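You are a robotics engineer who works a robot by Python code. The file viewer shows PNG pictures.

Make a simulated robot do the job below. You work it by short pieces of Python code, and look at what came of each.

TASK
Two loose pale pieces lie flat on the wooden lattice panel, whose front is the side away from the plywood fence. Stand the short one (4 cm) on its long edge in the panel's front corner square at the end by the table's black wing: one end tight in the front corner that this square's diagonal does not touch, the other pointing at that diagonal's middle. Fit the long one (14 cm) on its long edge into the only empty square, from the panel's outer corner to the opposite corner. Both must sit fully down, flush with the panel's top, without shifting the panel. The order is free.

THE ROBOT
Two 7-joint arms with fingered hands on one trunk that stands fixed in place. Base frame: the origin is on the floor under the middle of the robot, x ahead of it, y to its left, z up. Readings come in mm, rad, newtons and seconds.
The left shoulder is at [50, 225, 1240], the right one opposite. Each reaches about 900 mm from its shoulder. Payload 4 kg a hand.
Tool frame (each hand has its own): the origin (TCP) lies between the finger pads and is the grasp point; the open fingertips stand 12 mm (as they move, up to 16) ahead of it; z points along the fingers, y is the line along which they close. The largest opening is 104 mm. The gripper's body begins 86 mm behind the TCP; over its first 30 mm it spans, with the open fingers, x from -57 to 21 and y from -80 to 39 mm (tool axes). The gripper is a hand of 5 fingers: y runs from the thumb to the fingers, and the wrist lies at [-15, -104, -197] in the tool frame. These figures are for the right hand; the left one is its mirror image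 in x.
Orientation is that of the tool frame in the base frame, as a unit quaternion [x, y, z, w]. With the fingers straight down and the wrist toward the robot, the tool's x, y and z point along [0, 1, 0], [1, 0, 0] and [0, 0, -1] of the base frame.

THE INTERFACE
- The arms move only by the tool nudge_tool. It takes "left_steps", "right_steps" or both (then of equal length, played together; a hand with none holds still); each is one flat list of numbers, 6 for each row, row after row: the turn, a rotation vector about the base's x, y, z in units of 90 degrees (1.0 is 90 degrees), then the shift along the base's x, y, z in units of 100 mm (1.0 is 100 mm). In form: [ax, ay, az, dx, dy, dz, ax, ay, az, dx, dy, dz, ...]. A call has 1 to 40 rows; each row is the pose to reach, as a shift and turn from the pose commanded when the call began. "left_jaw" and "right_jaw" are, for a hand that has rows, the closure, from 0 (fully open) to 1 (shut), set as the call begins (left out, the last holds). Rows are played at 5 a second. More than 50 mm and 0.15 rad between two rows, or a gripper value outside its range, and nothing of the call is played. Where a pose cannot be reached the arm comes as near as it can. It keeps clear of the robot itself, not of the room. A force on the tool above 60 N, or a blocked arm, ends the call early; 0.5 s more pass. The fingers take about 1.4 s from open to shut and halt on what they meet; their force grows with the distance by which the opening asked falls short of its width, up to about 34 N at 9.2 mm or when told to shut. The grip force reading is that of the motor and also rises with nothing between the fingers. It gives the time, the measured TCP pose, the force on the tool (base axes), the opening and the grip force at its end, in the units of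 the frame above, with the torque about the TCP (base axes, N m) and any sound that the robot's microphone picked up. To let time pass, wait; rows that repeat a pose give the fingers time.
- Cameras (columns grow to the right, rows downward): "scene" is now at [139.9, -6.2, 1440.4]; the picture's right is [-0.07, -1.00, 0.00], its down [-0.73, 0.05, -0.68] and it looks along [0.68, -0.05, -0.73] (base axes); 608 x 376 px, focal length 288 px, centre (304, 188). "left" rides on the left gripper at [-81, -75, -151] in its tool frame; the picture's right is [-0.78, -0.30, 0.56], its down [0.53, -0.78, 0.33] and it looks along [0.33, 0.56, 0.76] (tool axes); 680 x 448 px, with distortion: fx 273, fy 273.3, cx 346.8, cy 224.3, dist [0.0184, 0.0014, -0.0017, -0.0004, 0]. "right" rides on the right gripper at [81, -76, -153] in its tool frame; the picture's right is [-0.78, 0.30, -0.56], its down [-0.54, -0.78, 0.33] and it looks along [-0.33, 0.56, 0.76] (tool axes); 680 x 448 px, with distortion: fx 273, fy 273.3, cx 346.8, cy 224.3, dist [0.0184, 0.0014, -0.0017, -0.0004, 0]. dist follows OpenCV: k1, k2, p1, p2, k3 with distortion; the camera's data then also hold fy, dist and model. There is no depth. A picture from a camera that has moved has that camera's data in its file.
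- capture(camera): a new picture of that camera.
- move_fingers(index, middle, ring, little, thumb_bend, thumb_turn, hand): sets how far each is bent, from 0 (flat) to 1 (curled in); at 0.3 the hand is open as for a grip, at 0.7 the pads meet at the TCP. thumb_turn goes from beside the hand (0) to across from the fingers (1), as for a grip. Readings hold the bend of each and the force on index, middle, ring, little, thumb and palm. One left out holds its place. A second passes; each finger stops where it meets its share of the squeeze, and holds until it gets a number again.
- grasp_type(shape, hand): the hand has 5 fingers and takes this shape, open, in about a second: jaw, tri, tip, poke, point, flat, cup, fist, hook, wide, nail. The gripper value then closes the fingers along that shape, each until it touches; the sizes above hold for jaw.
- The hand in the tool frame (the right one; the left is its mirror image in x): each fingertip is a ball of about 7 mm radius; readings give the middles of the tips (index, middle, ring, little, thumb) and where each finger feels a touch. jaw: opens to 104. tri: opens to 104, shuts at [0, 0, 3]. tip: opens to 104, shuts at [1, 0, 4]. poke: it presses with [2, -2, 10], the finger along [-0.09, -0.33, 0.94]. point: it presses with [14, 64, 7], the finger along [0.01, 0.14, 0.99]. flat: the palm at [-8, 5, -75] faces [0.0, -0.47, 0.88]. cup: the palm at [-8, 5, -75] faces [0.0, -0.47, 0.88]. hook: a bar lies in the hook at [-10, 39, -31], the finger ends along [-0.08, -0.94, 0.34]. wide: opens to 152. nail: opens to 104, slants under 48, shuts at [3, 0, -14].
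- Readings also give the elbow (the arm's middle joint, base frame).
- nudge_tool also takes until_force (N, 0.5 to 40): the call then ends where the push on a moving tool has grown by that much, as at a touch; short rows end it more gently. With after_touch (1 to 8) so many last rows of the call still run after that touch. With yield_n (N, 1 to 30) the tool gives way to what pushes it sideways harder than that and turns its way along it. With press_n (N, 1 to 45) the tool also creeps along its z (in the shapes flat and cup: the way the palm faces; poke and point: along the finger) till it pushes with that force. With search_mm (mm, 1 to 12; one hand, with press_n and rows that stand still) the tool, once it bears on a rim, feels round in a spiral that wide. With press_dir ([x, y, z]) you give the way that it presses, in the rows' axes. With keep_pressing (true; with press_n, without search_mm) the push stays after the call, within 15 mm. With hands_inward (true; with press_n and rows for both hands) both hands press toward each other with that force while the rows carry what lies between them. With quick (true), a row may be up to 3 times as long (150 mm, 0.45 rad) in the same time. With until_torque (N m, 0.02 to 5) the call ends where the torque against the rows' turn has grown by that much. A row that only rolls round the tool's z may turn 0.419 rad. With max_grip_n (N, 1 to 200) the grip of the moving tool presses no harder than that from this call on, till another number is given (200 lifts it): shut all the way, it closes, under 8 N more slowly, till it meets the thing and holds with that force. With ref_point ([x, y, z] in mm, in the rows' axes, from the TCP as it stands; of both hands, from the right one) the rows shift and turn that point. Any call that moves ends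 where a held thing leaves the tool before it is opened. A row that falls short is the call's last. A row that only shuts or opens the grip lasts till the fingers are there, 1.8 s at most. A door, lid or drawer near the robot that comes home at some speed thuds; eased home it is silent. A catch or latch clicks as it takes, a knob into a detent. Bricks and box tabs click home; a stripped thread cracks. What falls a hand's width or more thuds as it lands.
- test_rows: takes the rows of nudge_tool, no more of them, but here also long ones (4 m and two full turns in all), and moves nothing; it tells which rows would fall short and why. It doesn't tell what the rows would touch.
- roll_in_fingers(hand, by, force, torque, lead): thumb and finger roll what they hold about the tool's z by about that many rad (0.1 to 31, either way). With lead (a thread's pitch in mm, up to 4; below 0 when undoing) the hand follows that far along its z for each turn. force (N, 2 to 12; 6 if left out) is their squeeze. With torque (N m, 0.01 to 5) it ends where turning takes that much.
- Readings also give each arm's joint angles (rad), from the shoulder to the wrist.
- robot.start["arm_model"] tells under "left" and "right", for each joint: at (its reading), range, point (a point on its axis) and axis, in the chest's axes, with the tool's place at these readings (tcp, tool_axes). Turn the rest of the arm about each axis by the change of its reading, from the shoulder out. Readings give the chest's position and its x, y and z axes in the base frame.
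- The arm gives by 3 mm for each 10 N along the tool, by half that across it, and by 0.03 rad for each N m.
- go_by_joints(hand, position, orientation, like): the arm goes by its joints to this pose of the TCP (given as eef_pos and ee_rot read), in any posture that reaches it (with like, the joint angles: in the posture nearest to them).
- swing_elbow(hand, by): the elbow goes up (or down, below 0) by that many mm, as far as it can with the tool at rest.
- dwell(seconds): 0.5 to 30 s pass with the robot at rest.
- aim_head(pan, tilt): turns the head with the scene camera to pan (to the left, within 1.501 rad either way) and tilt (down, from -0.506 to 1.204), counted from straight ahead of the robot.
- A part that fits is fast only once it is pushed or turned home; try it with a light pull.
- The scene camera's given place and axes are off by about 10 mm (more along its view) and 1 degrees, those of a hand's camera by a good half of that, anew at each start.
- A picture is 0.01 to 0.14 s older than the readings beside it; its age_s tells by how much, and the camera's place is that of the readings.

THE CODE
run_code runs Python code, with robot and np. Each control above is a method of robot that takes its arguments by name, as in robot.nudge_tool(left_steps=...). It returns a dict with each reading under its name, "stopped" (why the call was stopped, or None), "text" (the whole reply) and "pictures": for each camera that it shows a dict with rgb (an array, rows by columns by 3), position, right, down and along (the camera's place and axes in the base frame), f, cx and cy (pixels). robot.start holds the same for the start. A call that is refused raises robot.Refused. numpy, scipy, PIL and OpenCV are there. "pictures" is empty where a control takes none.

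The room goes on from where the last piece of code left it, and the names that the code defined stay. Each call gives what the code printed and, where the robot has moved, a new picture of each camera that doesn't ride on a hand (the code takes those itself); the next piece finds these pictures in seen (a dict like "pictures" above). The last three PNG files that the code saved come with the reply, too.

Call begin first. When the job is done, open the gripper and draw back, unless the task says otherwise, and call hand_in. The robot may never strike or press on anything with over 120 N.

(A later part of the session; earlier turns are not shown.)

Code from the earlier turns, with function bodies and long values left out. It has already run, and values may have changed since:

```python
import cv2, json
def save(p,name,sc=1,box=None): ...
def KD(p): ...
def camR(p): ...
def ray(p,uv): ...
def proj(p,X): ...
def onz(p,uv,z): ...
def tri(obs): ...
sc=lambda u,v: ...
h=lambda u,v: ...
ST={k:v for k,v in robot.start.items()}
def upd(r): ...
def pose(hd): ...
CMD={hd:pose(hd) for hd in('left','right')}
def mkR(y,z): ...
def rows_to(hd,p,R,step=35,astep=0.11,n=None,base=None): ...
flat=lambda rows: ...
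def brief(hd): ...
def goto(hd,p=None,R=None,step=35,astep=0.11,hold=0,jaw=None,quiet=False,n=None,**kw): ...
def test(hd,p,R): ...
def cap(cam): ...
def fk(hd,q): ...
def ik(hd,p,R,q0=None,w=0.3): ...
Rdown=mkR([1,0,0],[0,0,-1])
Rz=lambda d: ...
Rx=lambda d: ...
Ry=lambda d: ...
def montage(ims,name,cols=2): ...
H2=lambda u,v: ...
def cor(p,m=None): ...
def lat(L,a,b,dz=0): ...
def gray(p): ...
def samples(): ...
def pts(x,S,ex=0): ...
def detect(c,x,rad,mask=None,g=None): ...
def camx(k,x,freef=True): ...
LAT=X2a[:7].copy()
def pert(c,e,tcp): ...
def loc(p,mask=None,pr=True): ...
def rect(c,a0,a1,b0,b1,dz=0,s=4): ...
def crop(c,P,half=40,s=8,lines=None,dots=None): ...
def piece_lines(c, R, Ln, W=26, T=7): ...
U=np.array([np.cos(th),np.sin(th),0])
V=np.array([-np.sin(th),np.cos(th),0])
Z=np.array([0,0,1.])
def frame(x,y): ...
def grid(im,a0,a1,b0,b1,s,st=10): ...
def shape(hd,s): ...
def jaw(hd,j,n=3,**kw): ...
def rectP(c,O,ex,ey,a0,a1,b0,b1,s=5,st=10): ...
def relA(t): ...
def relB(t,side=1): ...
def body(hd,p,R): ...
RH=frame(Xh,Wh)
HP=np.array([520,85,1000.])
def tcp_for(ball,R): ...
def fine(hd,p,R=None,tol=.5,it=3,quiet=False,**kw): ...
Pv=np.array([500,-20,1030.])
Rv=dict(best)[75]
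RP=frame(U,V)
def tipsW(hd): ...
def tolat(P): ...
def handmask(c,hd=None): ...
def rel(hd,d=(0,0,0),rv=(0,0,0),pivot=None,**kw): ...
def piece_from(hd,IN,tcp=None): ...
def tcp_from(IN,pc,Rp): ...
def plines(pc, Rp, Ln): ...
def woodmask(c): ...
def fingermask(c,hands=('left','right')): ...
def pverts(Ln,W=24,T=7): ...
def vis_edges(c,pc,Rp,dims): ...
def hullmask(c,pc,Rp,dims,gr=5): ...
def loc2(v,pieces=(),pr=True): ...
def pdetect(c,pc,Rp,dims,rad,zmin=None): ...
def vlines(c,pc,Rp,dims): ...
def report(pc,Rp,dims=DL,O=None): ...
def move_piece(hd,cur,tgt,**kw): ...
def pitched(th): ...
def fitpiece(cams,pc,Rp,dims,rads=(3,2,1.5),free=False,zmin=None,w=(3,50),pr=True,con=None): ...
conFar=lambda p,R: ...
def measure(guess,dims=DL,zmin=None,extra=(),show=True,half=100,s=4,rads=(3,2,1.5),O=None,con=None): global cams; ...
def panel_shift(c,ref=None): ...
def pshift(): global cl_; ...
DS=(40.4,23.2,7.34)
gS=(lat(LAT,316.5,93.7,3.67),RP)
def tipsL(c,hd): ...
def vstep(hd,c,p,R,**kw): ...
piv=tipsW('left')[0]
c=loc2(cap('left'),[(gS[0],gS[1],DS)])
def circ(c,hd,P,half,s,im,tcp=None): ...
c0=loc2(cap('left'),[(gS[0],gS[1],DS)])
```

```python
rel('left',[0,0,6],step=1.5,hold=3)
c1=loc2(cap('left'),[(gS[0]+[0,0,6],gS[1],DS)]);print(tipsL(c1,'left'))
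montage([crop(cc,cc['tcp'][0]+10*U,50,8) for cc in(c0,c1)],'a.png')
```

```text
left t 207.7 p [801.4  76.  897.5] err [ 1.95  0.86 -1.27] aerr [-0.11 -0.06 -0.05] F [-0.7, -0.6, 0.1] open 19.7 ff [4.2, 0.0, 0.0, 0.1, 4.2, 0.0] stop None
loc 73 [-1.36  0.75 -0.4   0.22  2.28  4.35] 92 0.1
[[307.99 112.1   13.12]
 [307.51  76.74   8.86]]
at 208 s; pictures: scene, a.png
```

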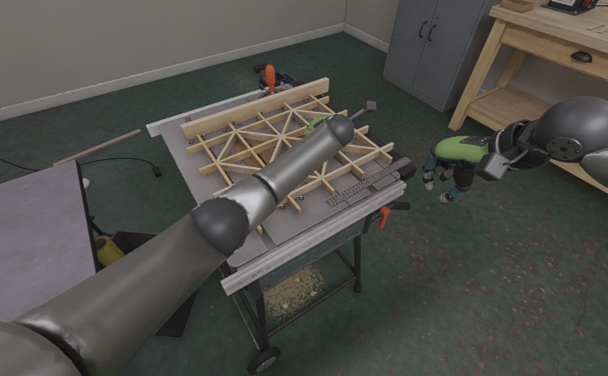

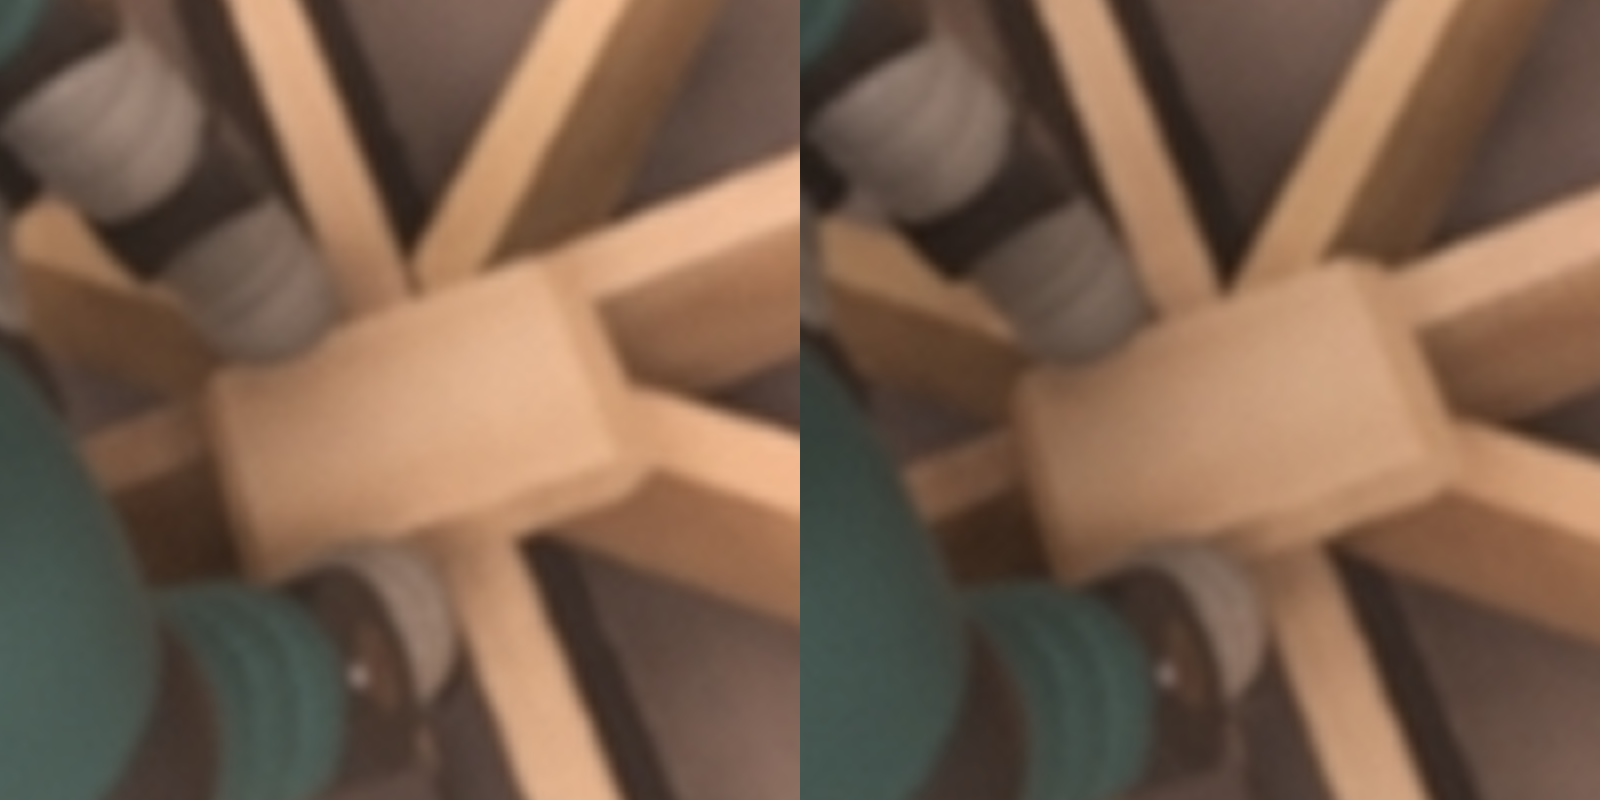

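```python
pt_,Rt_=c0['tcp']; INL=(Rt_.inv().apply(lat(LAT,316.2,93.7,3.9)-pt_),Rt_.inv()*RP)
rel('left',[-10,0,70],step=15)
pA,RA=tcp_from(INL,HP,RH)
print(test('left',pA,RA)[:60])
goto('left',pA,RA,step=25,astep=.09,hold=1)
RB=RH*relB(38); pB=tcp_for(HP+RH.apply([9,3,0]),RB)
CMD['right']=pose('right')
goto('right',pB-110*RB.apply([0,0,1]),RB,quiet=True)
goto('right',pB-45*RB.apply([0,0,1]),RB,step=20,hold=1)
a=cap('left');b=cap('right');pc,Rp=piece_from('left',INL)
DS=(39.6,23.2,7.34)
ca,cb=cor(a),cor(b)
montage([crop(c,HP,50,8,lines=vlines(c,pc,Rp,DS)) for c in(ca,cb)],'a.png');brief('left')
```

```text
left t 209.1 p [788.3  76.1 968.2] err [-1.15  0.96 -0.57] aerr [-0.11 -0.06 -0.05] F [-0.2, -1.0, -0.8] open 19.7 ff [4.0, 0.0, 0.0, 0.0, 4.1, 0.1] stop None
every row is in reach
left fingertips at the last pose, as n
left t 213.0 p [613.8  88.3 991.6] err [ 87.61  -4.68 -12.95] aerr [ 0.11 21.89 33.77] F [-0.4, 0.8, -0.4] open 5.1 ff [0.0, 0.0, 0.1, 0.1, 0.1, 0.1] stop stopped in row 18 (left hand): the held thing left the tool; the commanded pose is now the measured one
right t 217.9 p [ 492.5   46.2 1027.7] err [0.45 2.09 0.01] aerr [ 0.12 -0.   -0.09] F [-0.2, -0.4, -0.8] open 19.1 ff [0.1, 0.1, 0.1, 0.0, 0.0, 0.0] stop None
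left t 217.9 p [613.9  88.1 991.8] err [ 0.1 -0.2  0.2] aerr [ 0.04 -0.04  0.14] F [-0.2, 0.9, -0.3] open 0.0 ff [0.1, 0.0, 0.0, 0.1, 0.0, 0.0] stop None
at 218 s; pictures: scene, a.png
```

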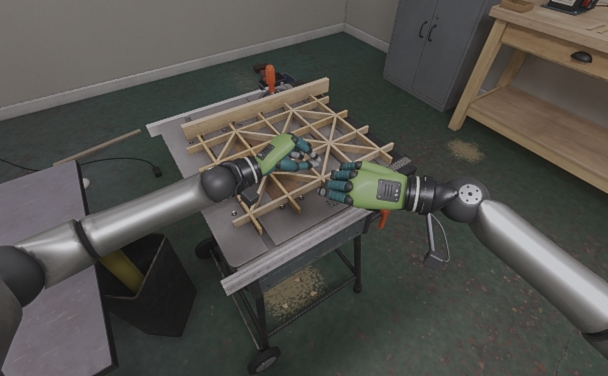

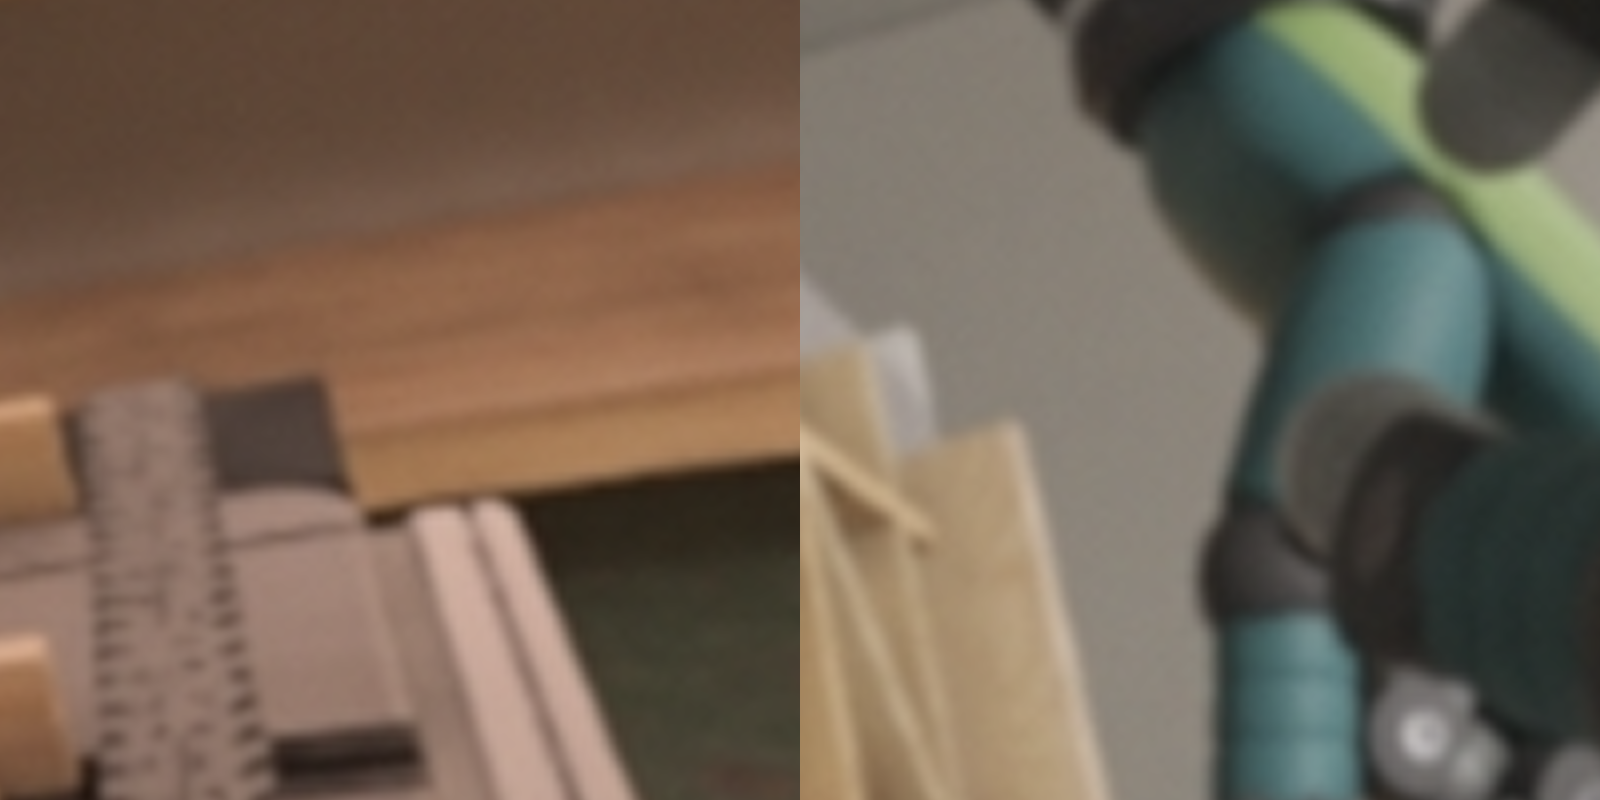

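```python
save(a,'b.png',2)
CMD['right']=pose('right')
goto('right',[500,-170,1060],Rz(40)*Rdown,quiet=True)
goto('left',[560,300,1050],Rz(-20)*Rdown,jaw=.7,hold=1)
s2=cap('scene');save(s2,'a.png',4,(150,60,430,300))
a=cap('left');save(a,'c.png',2)
```

```text
left t 223.7 p [ 560.9  301.  1049.5] err [ 0.9  1.  -0.5] aerr [ 0.31  0.36 -0.36] F [-0.1, 0.0, 0.9] open 30.6 ff [0.0, 0.1, 0.1, 0.1, 0.0, 0.0] stop None
at 224 s; pictures: scene, b.png, a.png, c.png
```

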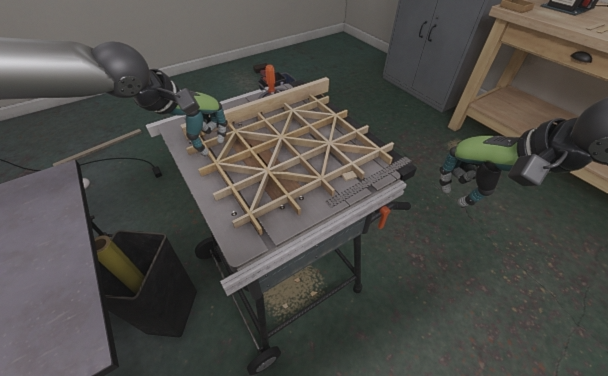

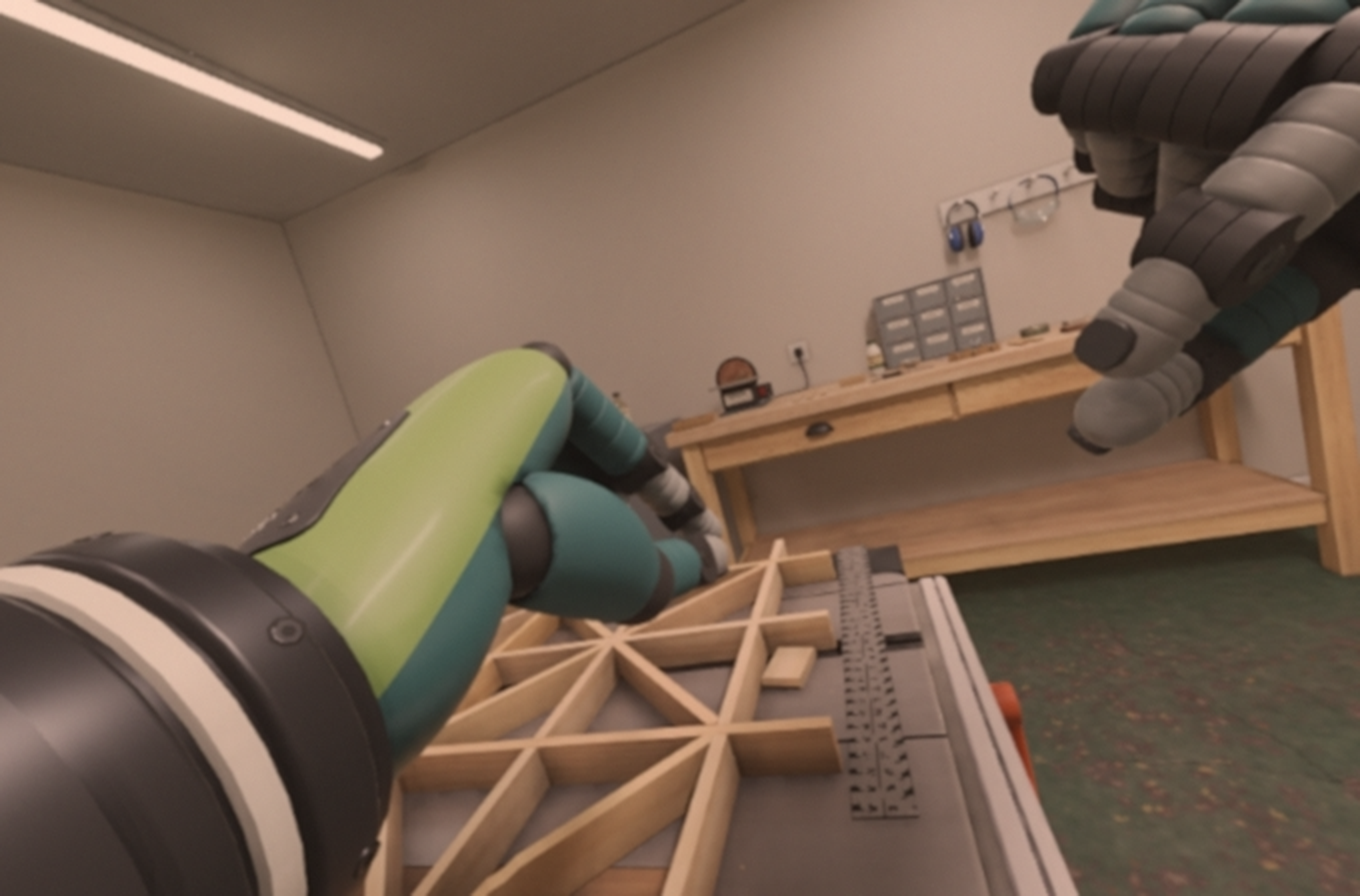

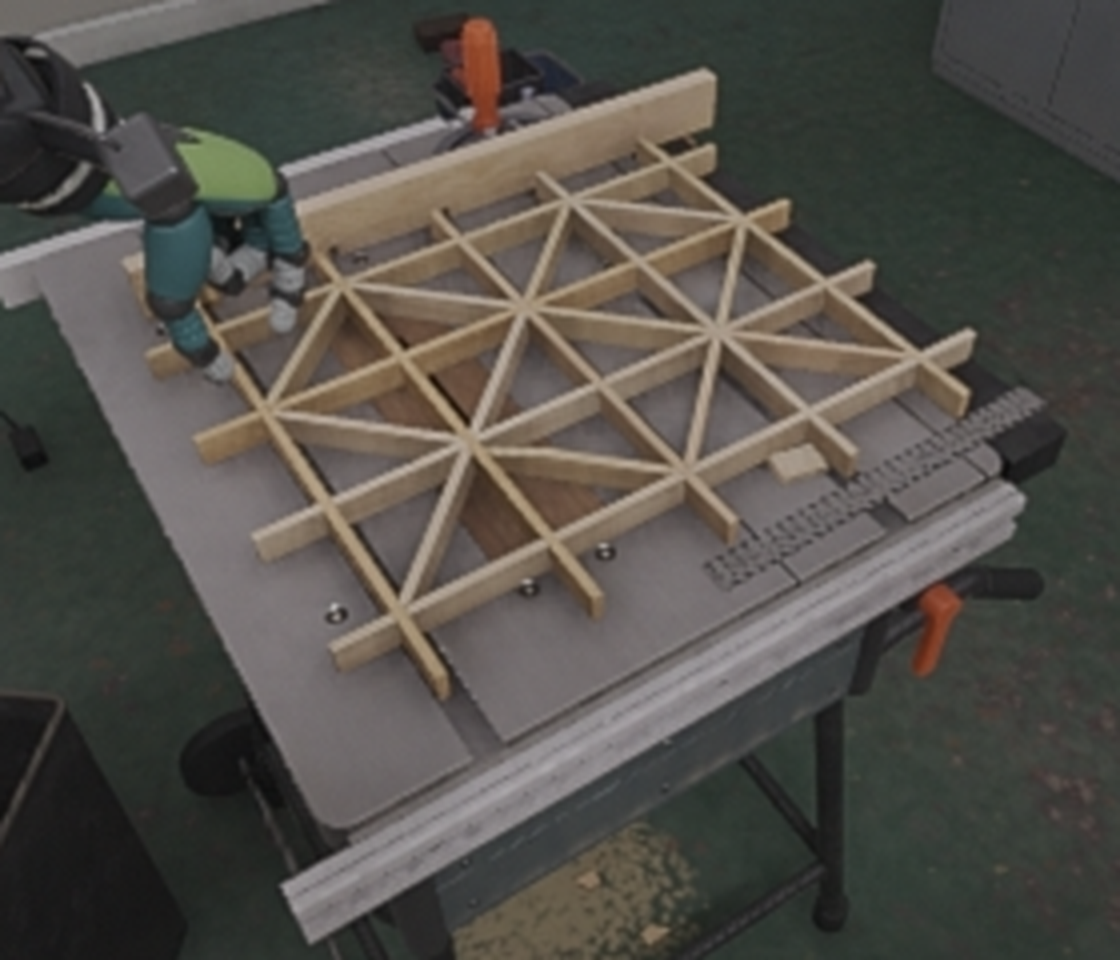

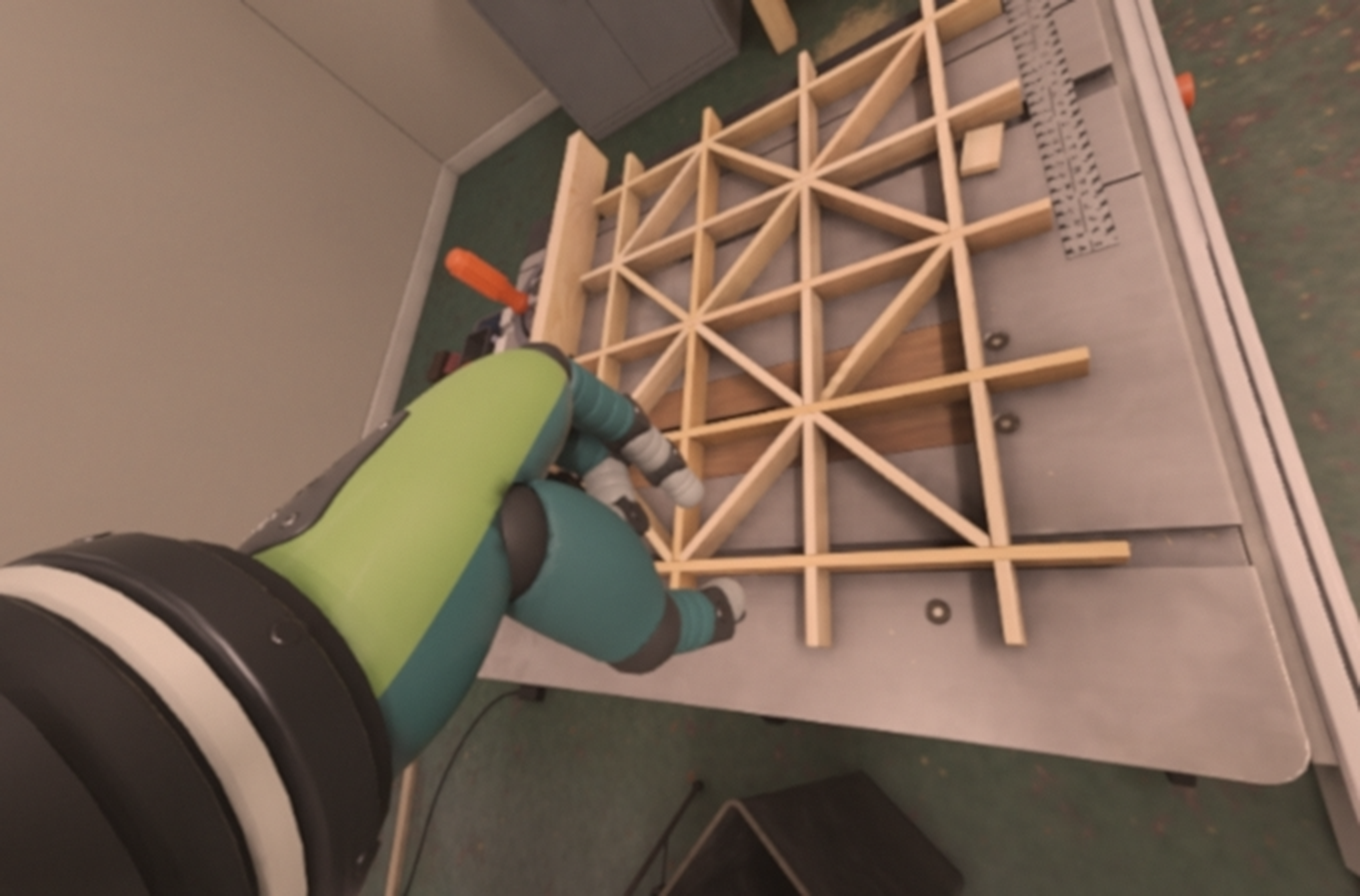

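```python
ZT=LAT[2]-23.2
ca=loc2(a)
CMD['right']=pose('right')
goto('right',[700,-70,960],Rz(30)*Ry(-10)*Rdown,step=25,hold=2); b=cap('right');cb=loc2(b)
goto('right',[740,-30,950],Rz(50)*Ry(-22)*Rdown,step=25,hold=2); b2=cap('right');cb2=loc2(b2)
bx=(200,345,-100,20)
montage([grid(rect(c,*bx,-16,5),*bx,5) for c in(ca,cb,cb2)]+[grid(rect(cb2,*bx,-23.2,5),*bx,5)],'a.png')
```

```text
loc 77 [ 1.38  0.36  0.06 -0.58  6.45  0.12] 129 0.19
right t 226.2 p [698.2 -70.5 958.9] err [-1.8 -0.5 -1.1] aerr [ 0.06 -0.24  0.12] F [-0.3, -0.7, -0.2] open 19.1 ff [0.0, 0.0, 0.0, 0.0, 0.0, 0.1] stop None
loc 78 [ 1.83 -0.16 -0.67 -0.3   4.04  1.92] 127 0.13
right t 227.5 p [737.8 -28.7 950. ] err [-2.2  1.3  0. ] aerr [-0.33 -0.11  0.05] F [-0.2, 0.9, 0.0] open 19.1 ff [0.0, 0.0, 0.1, 0.0, 0.1, 0.0] stop None
loc 79 [ 0.95 -0.3  -0.53  0.97 -0.32  2.81] 128 0.11
at 228 s; pictures: scene, a.png
```

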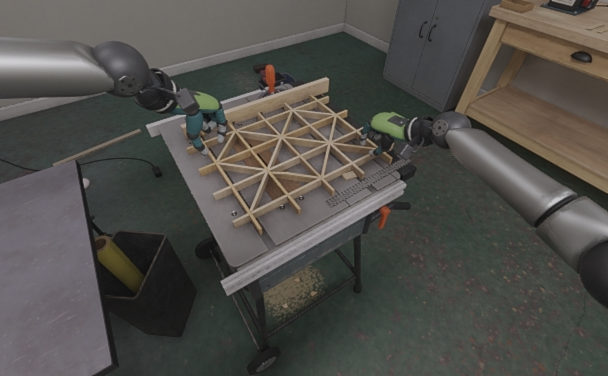

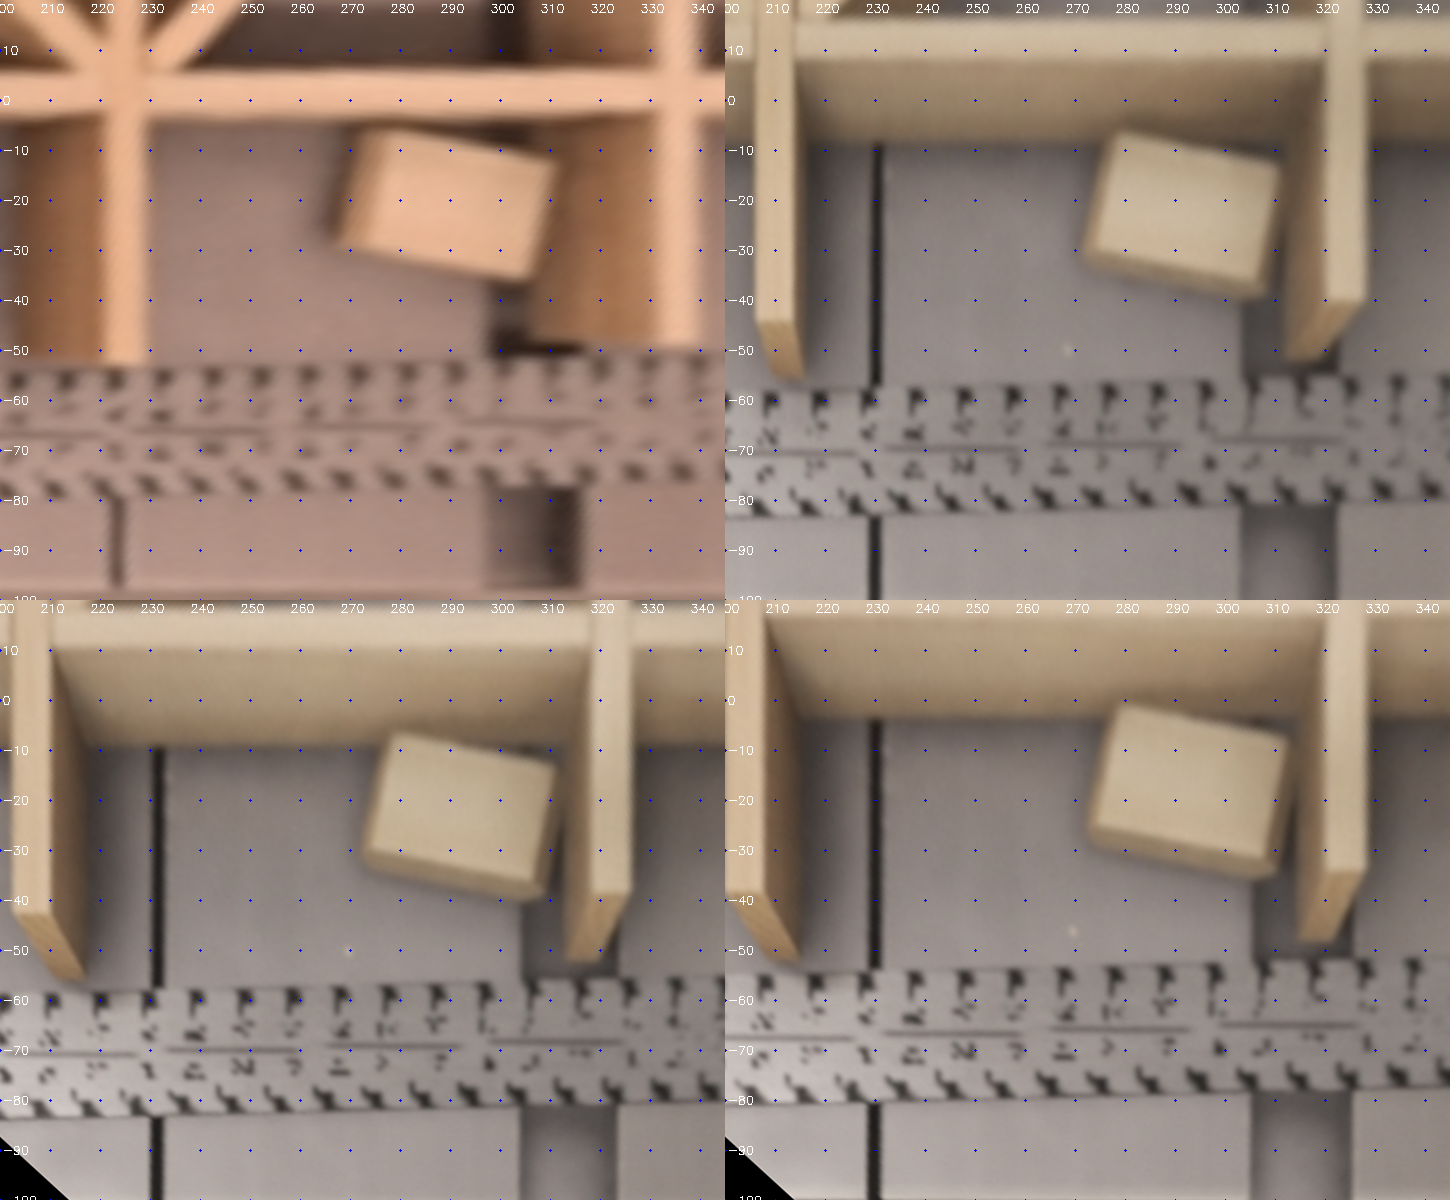

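```python
CMD['right']=pose('right')
goto('right',[600,-80,1040],Rz(40)*Rdown,quiet=True)
shape('right','nail'); jaw('right',.76,4)
goto('right',Pv+[0,0,0],Rv,hold=1)
CMD['left']=pose('left'); RA=RH*relA(22)
goto('left',[527,110,1015],RA,hold=2)
def side(hd='right',ot='left'):
    a=cap(ot);c=cor(a);p_,R_=a['poses'][hd];M=R_.as_matrix()
    im=rectP(c,p_,M[:,1],-M[:,2],-60,60,-25,60,7)
    for t_ in(0,4):
        y,z=ST[hd+'_fingertips'][t_][1:];cv2.circle(im,(int((y+60)*7),int((60+z)*7)),49,(255,0,0),1)
    return im
i1=side(); shape('right','tip'); jaw('right',.76,4); i2=side()
montage([i1,i2],'a.png')
```

```text
right t 233.8 p [ 500.   -21.3 1027.6] err [ 0.  -1.3 -2.4] aerr [ 0.19 -0.31 -0.05] F [-0.6, 0.3, -0.8] open 24.6 ff [0.0, 0.0, 0.1, 0.0, 0.0, 0.0] stop None
left t 236.9 p [ 527.6  110.2 1014.6] err [ 0.6  0.2 -0.4] aerr [-0.35  0.03  0.31] F [-0.4, 0.1, 1.0] open 30.6 ff [0.0, 0.0, 0.0, 0.0, 0.0, 0.0] stop None
at 240 s; pictures: scene, a.png
```

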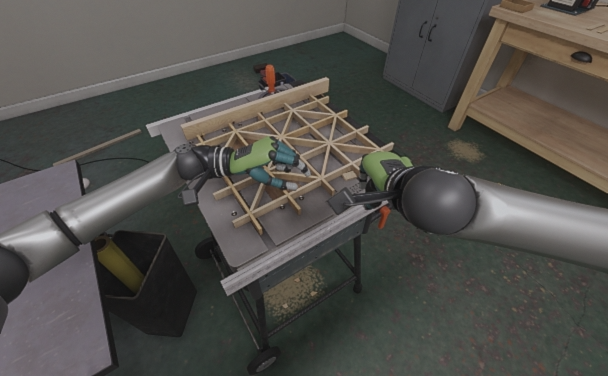

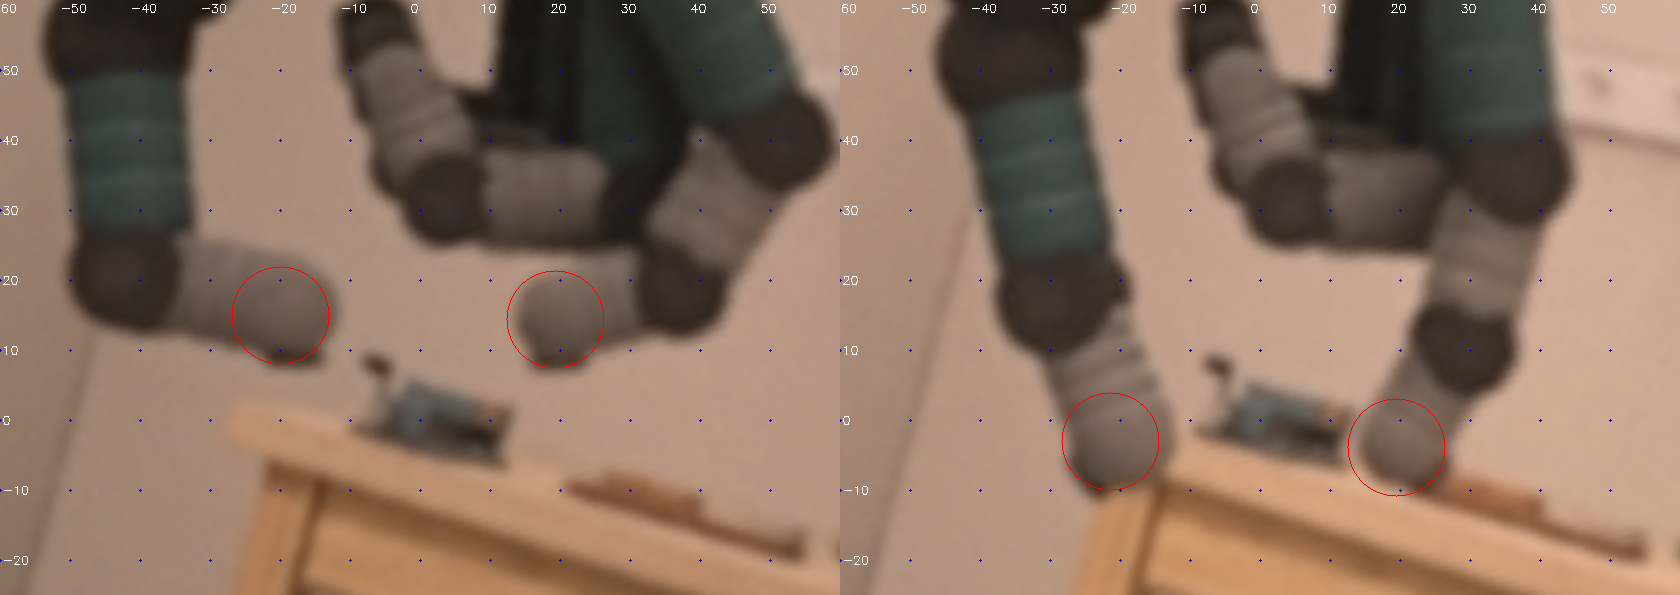

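```python
def ldir(deg): a_=np.radians(deg); return np.cos(a_)*U+np.sin(a_)*V
def flatR(deg): return frame(ldir(deg),ldir(deg+90))
conFlat=lambda p,R:np.r_[p[2]-(ZT+3.6),30*R.apply([0,0,1])[:2]]
def repflat(f):
    x=f[1].apply([1,0,0]);print('piece',tolat(f[0])[0],'yaw',round(np.degrees(np.arctan2(x@V,x@U)),1),'n',f[1].apply([0,0,1]))
f=fitpiece([cb,cb2,ca],lat(LAT,292.5,-21,-19.6),flatR(-11),DS,con=conFlat,rads=(2,1.5,1.5));repflat(f);pcs=f[:2]
CMD['right']=pose('right');CMD['left']=pose('left')
goto('right',[560,-150,1030],Rz(55)*Rdown,quiet=True)
goto('right',[690,-160,950],Rz(55)*Ry(-10)*Rdown,jaw=.9,hold=1)
Xs=pcs[1].apply([1,0,0])
RD=mkR(Xs,-Z); pD=pcs[0]-4*Xs+Z*(3.6+10.8)
goto('left',[560,150,1040],RD,quiet=True,jaw=.95)
print(test('left',pD,RD)[:50])
goto('left',pD+[0,0,60],RD,hold=1)
goto('left',pD+[0,0,18],RD,step=10,hold=2)
cams=[loc2(cap(k),[(pcs[0],pcs[1],DS)]) for k in('left','right')]
print(tipsL(cams[0],'left'),cams[0]['tcp'][0]-pD)
montage([crop(c,pcs[0],70,5,lines=vlines(c,*pcs,DS)) for c in cams],'a.png')
```

```text
fit [  0.05  -0.14  -0.02   1.86  -1.94 -10.58] [32, 41, 18] 0.26
piece [292.64 -21.07 -19.62] yaw -11.6 n [-0. -0.  1.]
right t 243.6 p [ 689.4 -159.2  952. ] err [-0.6  0.8  2. ] aerr [ 0.21 -0.04 -0.04] F [0.6, -0.9, -0.4] open 8.8 ff [0.0, 0.0, 0.1, 0.2, 0.1, 0.0] stop None
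every row is in reach
left fingertips at the last 
left t 248.3 p [705.6   5.6 937.8] err [-0.65 -2.79  0.12] aerr [-0.07  0.22 -0.19] F [0.3, -0.6, 0.0] open 4.0 ff [0.0, 0.0, 0.0, 0.0, 0.1, 0.0] stop None
left t 249.7 p [705.9   6.7 897.1] err [-0.35 -1.69  1.42] aerr [-0.17  0.19 -0.19] F [-0.2, 0.2, -0.7] open 4.0 ff [0.1, 0.0, 0.0, 0.0, 0.1, 0.0] stop None
loc 82 [ 0.68 -0.75  0.38 -0.1   0.03  0.35] 21 0.05
loc 83 [ 0.48  1.4  -0.01  0.42 -0.27  0.66] 34 0.11
[[299.58 -24.12  10.3 ]
 [279.32 -19.89  11.28]] [ 0.33 -2.43 19.81]
at 250 s; pictures: scene, a.png
```

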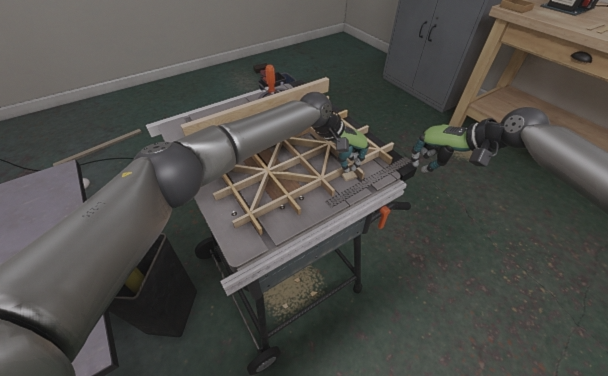

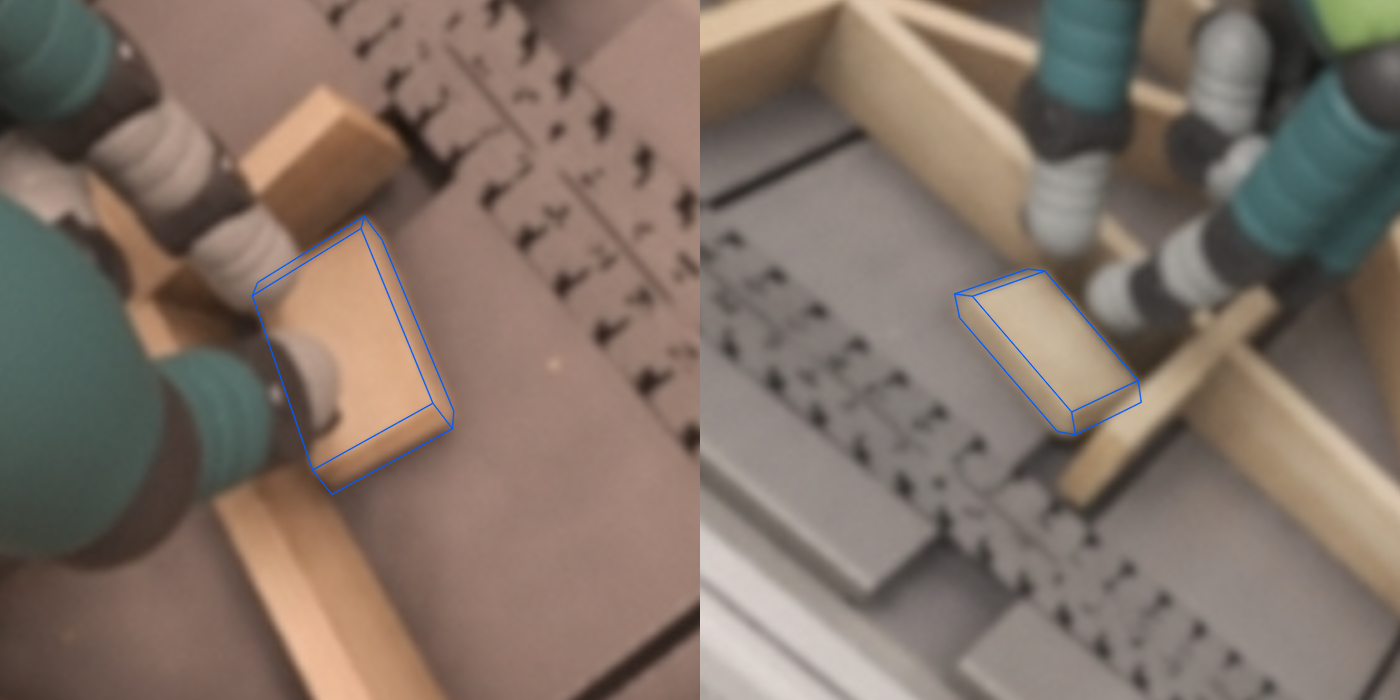

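```python
CMD['left']=pose('left')
rel('left',1.3*V-0.3*U-15*Z,step=4,hold=1,until_force=2.5)
r=rel('left',-7*Z,step=.7,hold=1,until_force=2.5)
r=rel('left',hold=5,press_n=3.5,keep_pressing=True)
cams=[loc2(cap(k),[(pcs[0],pcs[1],DS)]) for k in('left','right')]
print(tipsL(cams[0],'left'),cams[0]['tcp'][0]-pD)
montage([crop(c,pcs[0],70,5,lines=vlines(c,*pcs,DS)) for c in cams],'a.png')
```

```text
left t 250.9 p [707.7   8.6 881. ] err [ 1.08  0.77 -1.1 ] aerr [0. 0. 0.] F [-0.4, 0.2, -0.5] open 4.0 ff [0.0, 0.0, 0.1, 0.0, 0.1, 0.0] stop None
left t 252.7 p [707.1   8.1 880.5] err [0.48 0.27 5.4 ] aerr [ 0.11  0.03 -0.  ] F [0.3, 0.1, 0.3] open 5.6 ff [0.7, 0.0, 0.1, 0.1, 0.0, 0.0] stop stopped in row 6 (left hand): the force on the tool changed by as much as was asked; the commanded pose now lies on the row's line, as far along as the tool got
left t 254.3 p [707.2   7.8 880.3] err [ 0.1 -0.3 -0.2] aerr [-0.19 -0.17  0.  ] F [0.3, 0.1, 3.0] open 5.9 ff [2.6, 0.0, 0.0, 0.1, 0.2, 0.1] stop None
loc 84 [ 0.01 -0.67  0.14 -0.35  0.07  0.38] 19 0.06
loc 85 [ 0.87  1.51 -0.01  0.16 -0.48  2.14] 41 0.12
[[299.24 -23.15  -6.22]
 [278.94 -18.61  -5.79]] [ 0.96 -1.26  2.77]
at 254 s; pictures: scene, a.png
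```

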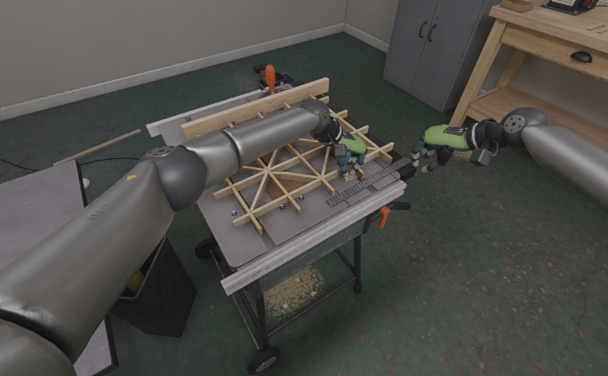

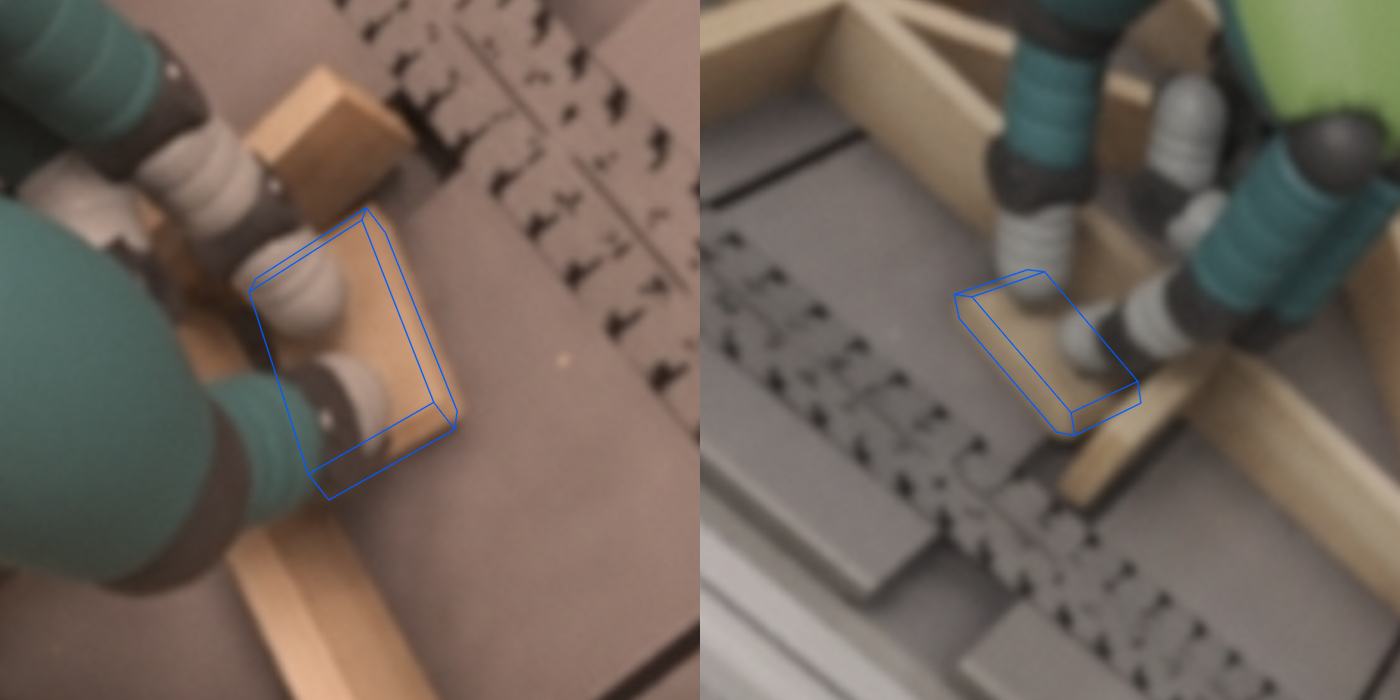

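```python
c=cams[1]
im=circ(c,'left',pcs[0],35,14,crop(c,pcs[0],35,14),tcp=cams[0]['tcp'])
montage([im],'a.png',1)
print(ST['left_fingertips'],ST['left_torque'],[l for l in r['text'].split('\n') if 'touch' in l])
print(r.keys())
```

```text
[[-0.8, 9.3, 3.8], [8.7, -3.9, -46.0], [25.0, -7.1, -55.1], [35.5, -7.5, -60.8], [-0.5, -11.5, 3.3]] [-0.05, 0.03, 0.0] ['left_touch: [[-4.0, 11.2, 12.1], -, -, -, -]']
dict_keys(['stopped', 'text', 't', 'left_eef_pos', 'left_ee_rot', 'left_wrist_force', 'left_mean force', 'left_still pressing with', 'left_torque', 'left_opening', 'left_finger_force', 'left_shape', 'left_bend', 'left_finger forces', 'left_fingertips', 'left_touch', 'left_joint angles', 'left_elbow', 'right_eef_pos', 'right_ee_rot', 'right_wrist_force', 'right_mean force', 'right_torque', 'right_opening', 'right_finger_force', 'right_shape', 'right_bend', 'right_finger forces', 'right_fingertips', 'right_joint angles', 'right_elbow', "left joints allow a turn about the tool's z of", 'chest position', 'chest axes', 'head pan, tilt', 'pictures'])
at 254 s; pictures: a.png
```

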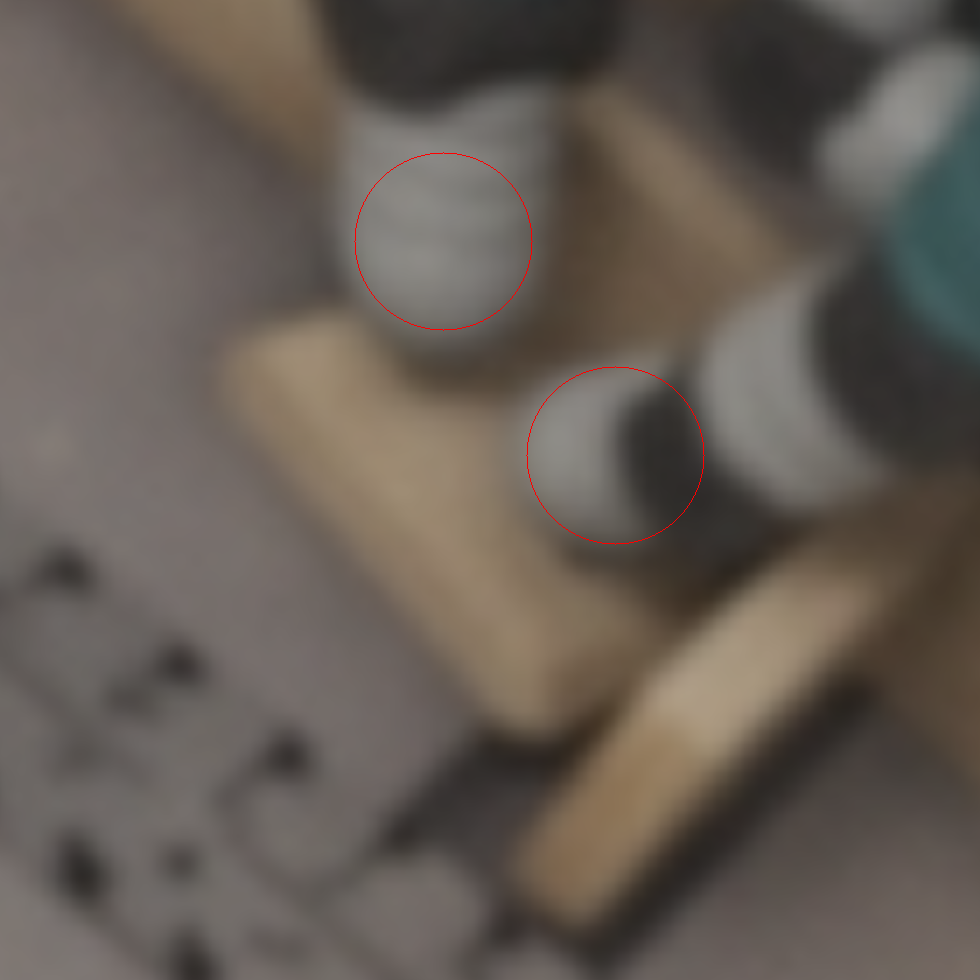

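```python
def touch(hd,r): print(r.get(hd+'_touch'),r.get(hd+'_mean force'))
Ws=np.cross(Z,Xs)
r=rel('left',rv=-Ws*1.5,n=2,hold=4,press_n=4,keep_pressing=True);touch('left',r)
dv=-11*U-5*V
r=rel('left',dv,step=2,hold=2,press_n=4,keep_pressing=True);touch('left',r)
g=(pcs[0]+dv,pcs[1])
cams=[loc2(cap(k),[(g[0],g[1],DS)]) for k in('left','right')]
print(tipsL(cams[0],'left'))
montage([crop(c,g[0],70,5,lines=vlines(c,*g,DS)) for c in cams],'a.png')
```

```text
left t 255.8 p [707.    8.4 880.1] err [-0.2  0.6 -0.2] aerr [0.29 0.05 0.  ] F [-1.2, 0.6, 3.9] open 6.0 ff [3.0, 0.0, 0.1, 0.0, 0.6, 0.1] stop None
[[-4.1, 12.4, 11.4], None, None, None, [5.5, -12.7, 12.1]] [-1.07, 0.07, 4.03]
left t 257.9 p [695.2  12.5 878.7] err [-0.52 -0.23 -1.4 ] aerr [-0.05 -0.25  0.11] F [1.0, -0.2, 4.3] open 5.2 ff [4.7, 0.0, 0.0, 0.0, 0.0, 0.0] stop None
[[-4.3, 11.6, 11.8], None, None, None, None] [0.52, -0.34, 3.64]
few edges
loc 87 [ 0.96  1.85 -0.22 -0.12 -0.87  1.89] 48 0.2
Traceback (most recent call last):
  File "code55", line 9, in <module>
    print(tipsL(cams[0],'left'))
          ~~~~~^^^^^^^^^^^^^^^^
  File "code43", line 2, in tipsL
    def tipsL(c,hd): p,R=c['tcp']; return tolat(p+R.apply(np.array(ST[hd+'_fingertips'])))[[0,4]]
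                         ~^^^^^^^
KeyError: 'tcp'
at 258 s; pictures: scene
```

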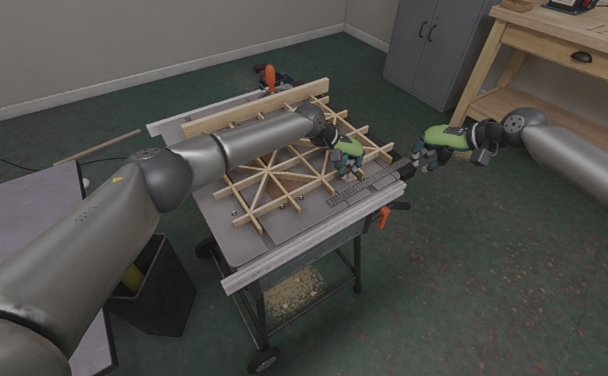

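```python
_loc2=loc2
def loc2(v,pieces=(),pr=True):
    c=_loc2(v,pieces,pr)
    if 'tcp' not in c: c['tcp']=v['poses'][v['cam']]
    return c
cams=[loc2(cap(k),[(g[0],g[1],DS)]) for k in('left','right')]
print(tipsL(cams[0],'left'))
montage([crop(c,g[0],60,6,lines=vlines(c,*g,DS)) for c in cams],'a.png')
```

```text
few edges
loc 89 [ 0.97  1.88 -0.23 -0.13 -0.89  1.85] 48 0.21
[[286.27 -28.37  -7.56]
 [266.76 -23.42  -7.81]]
at 258 s; pictures: a.png
```

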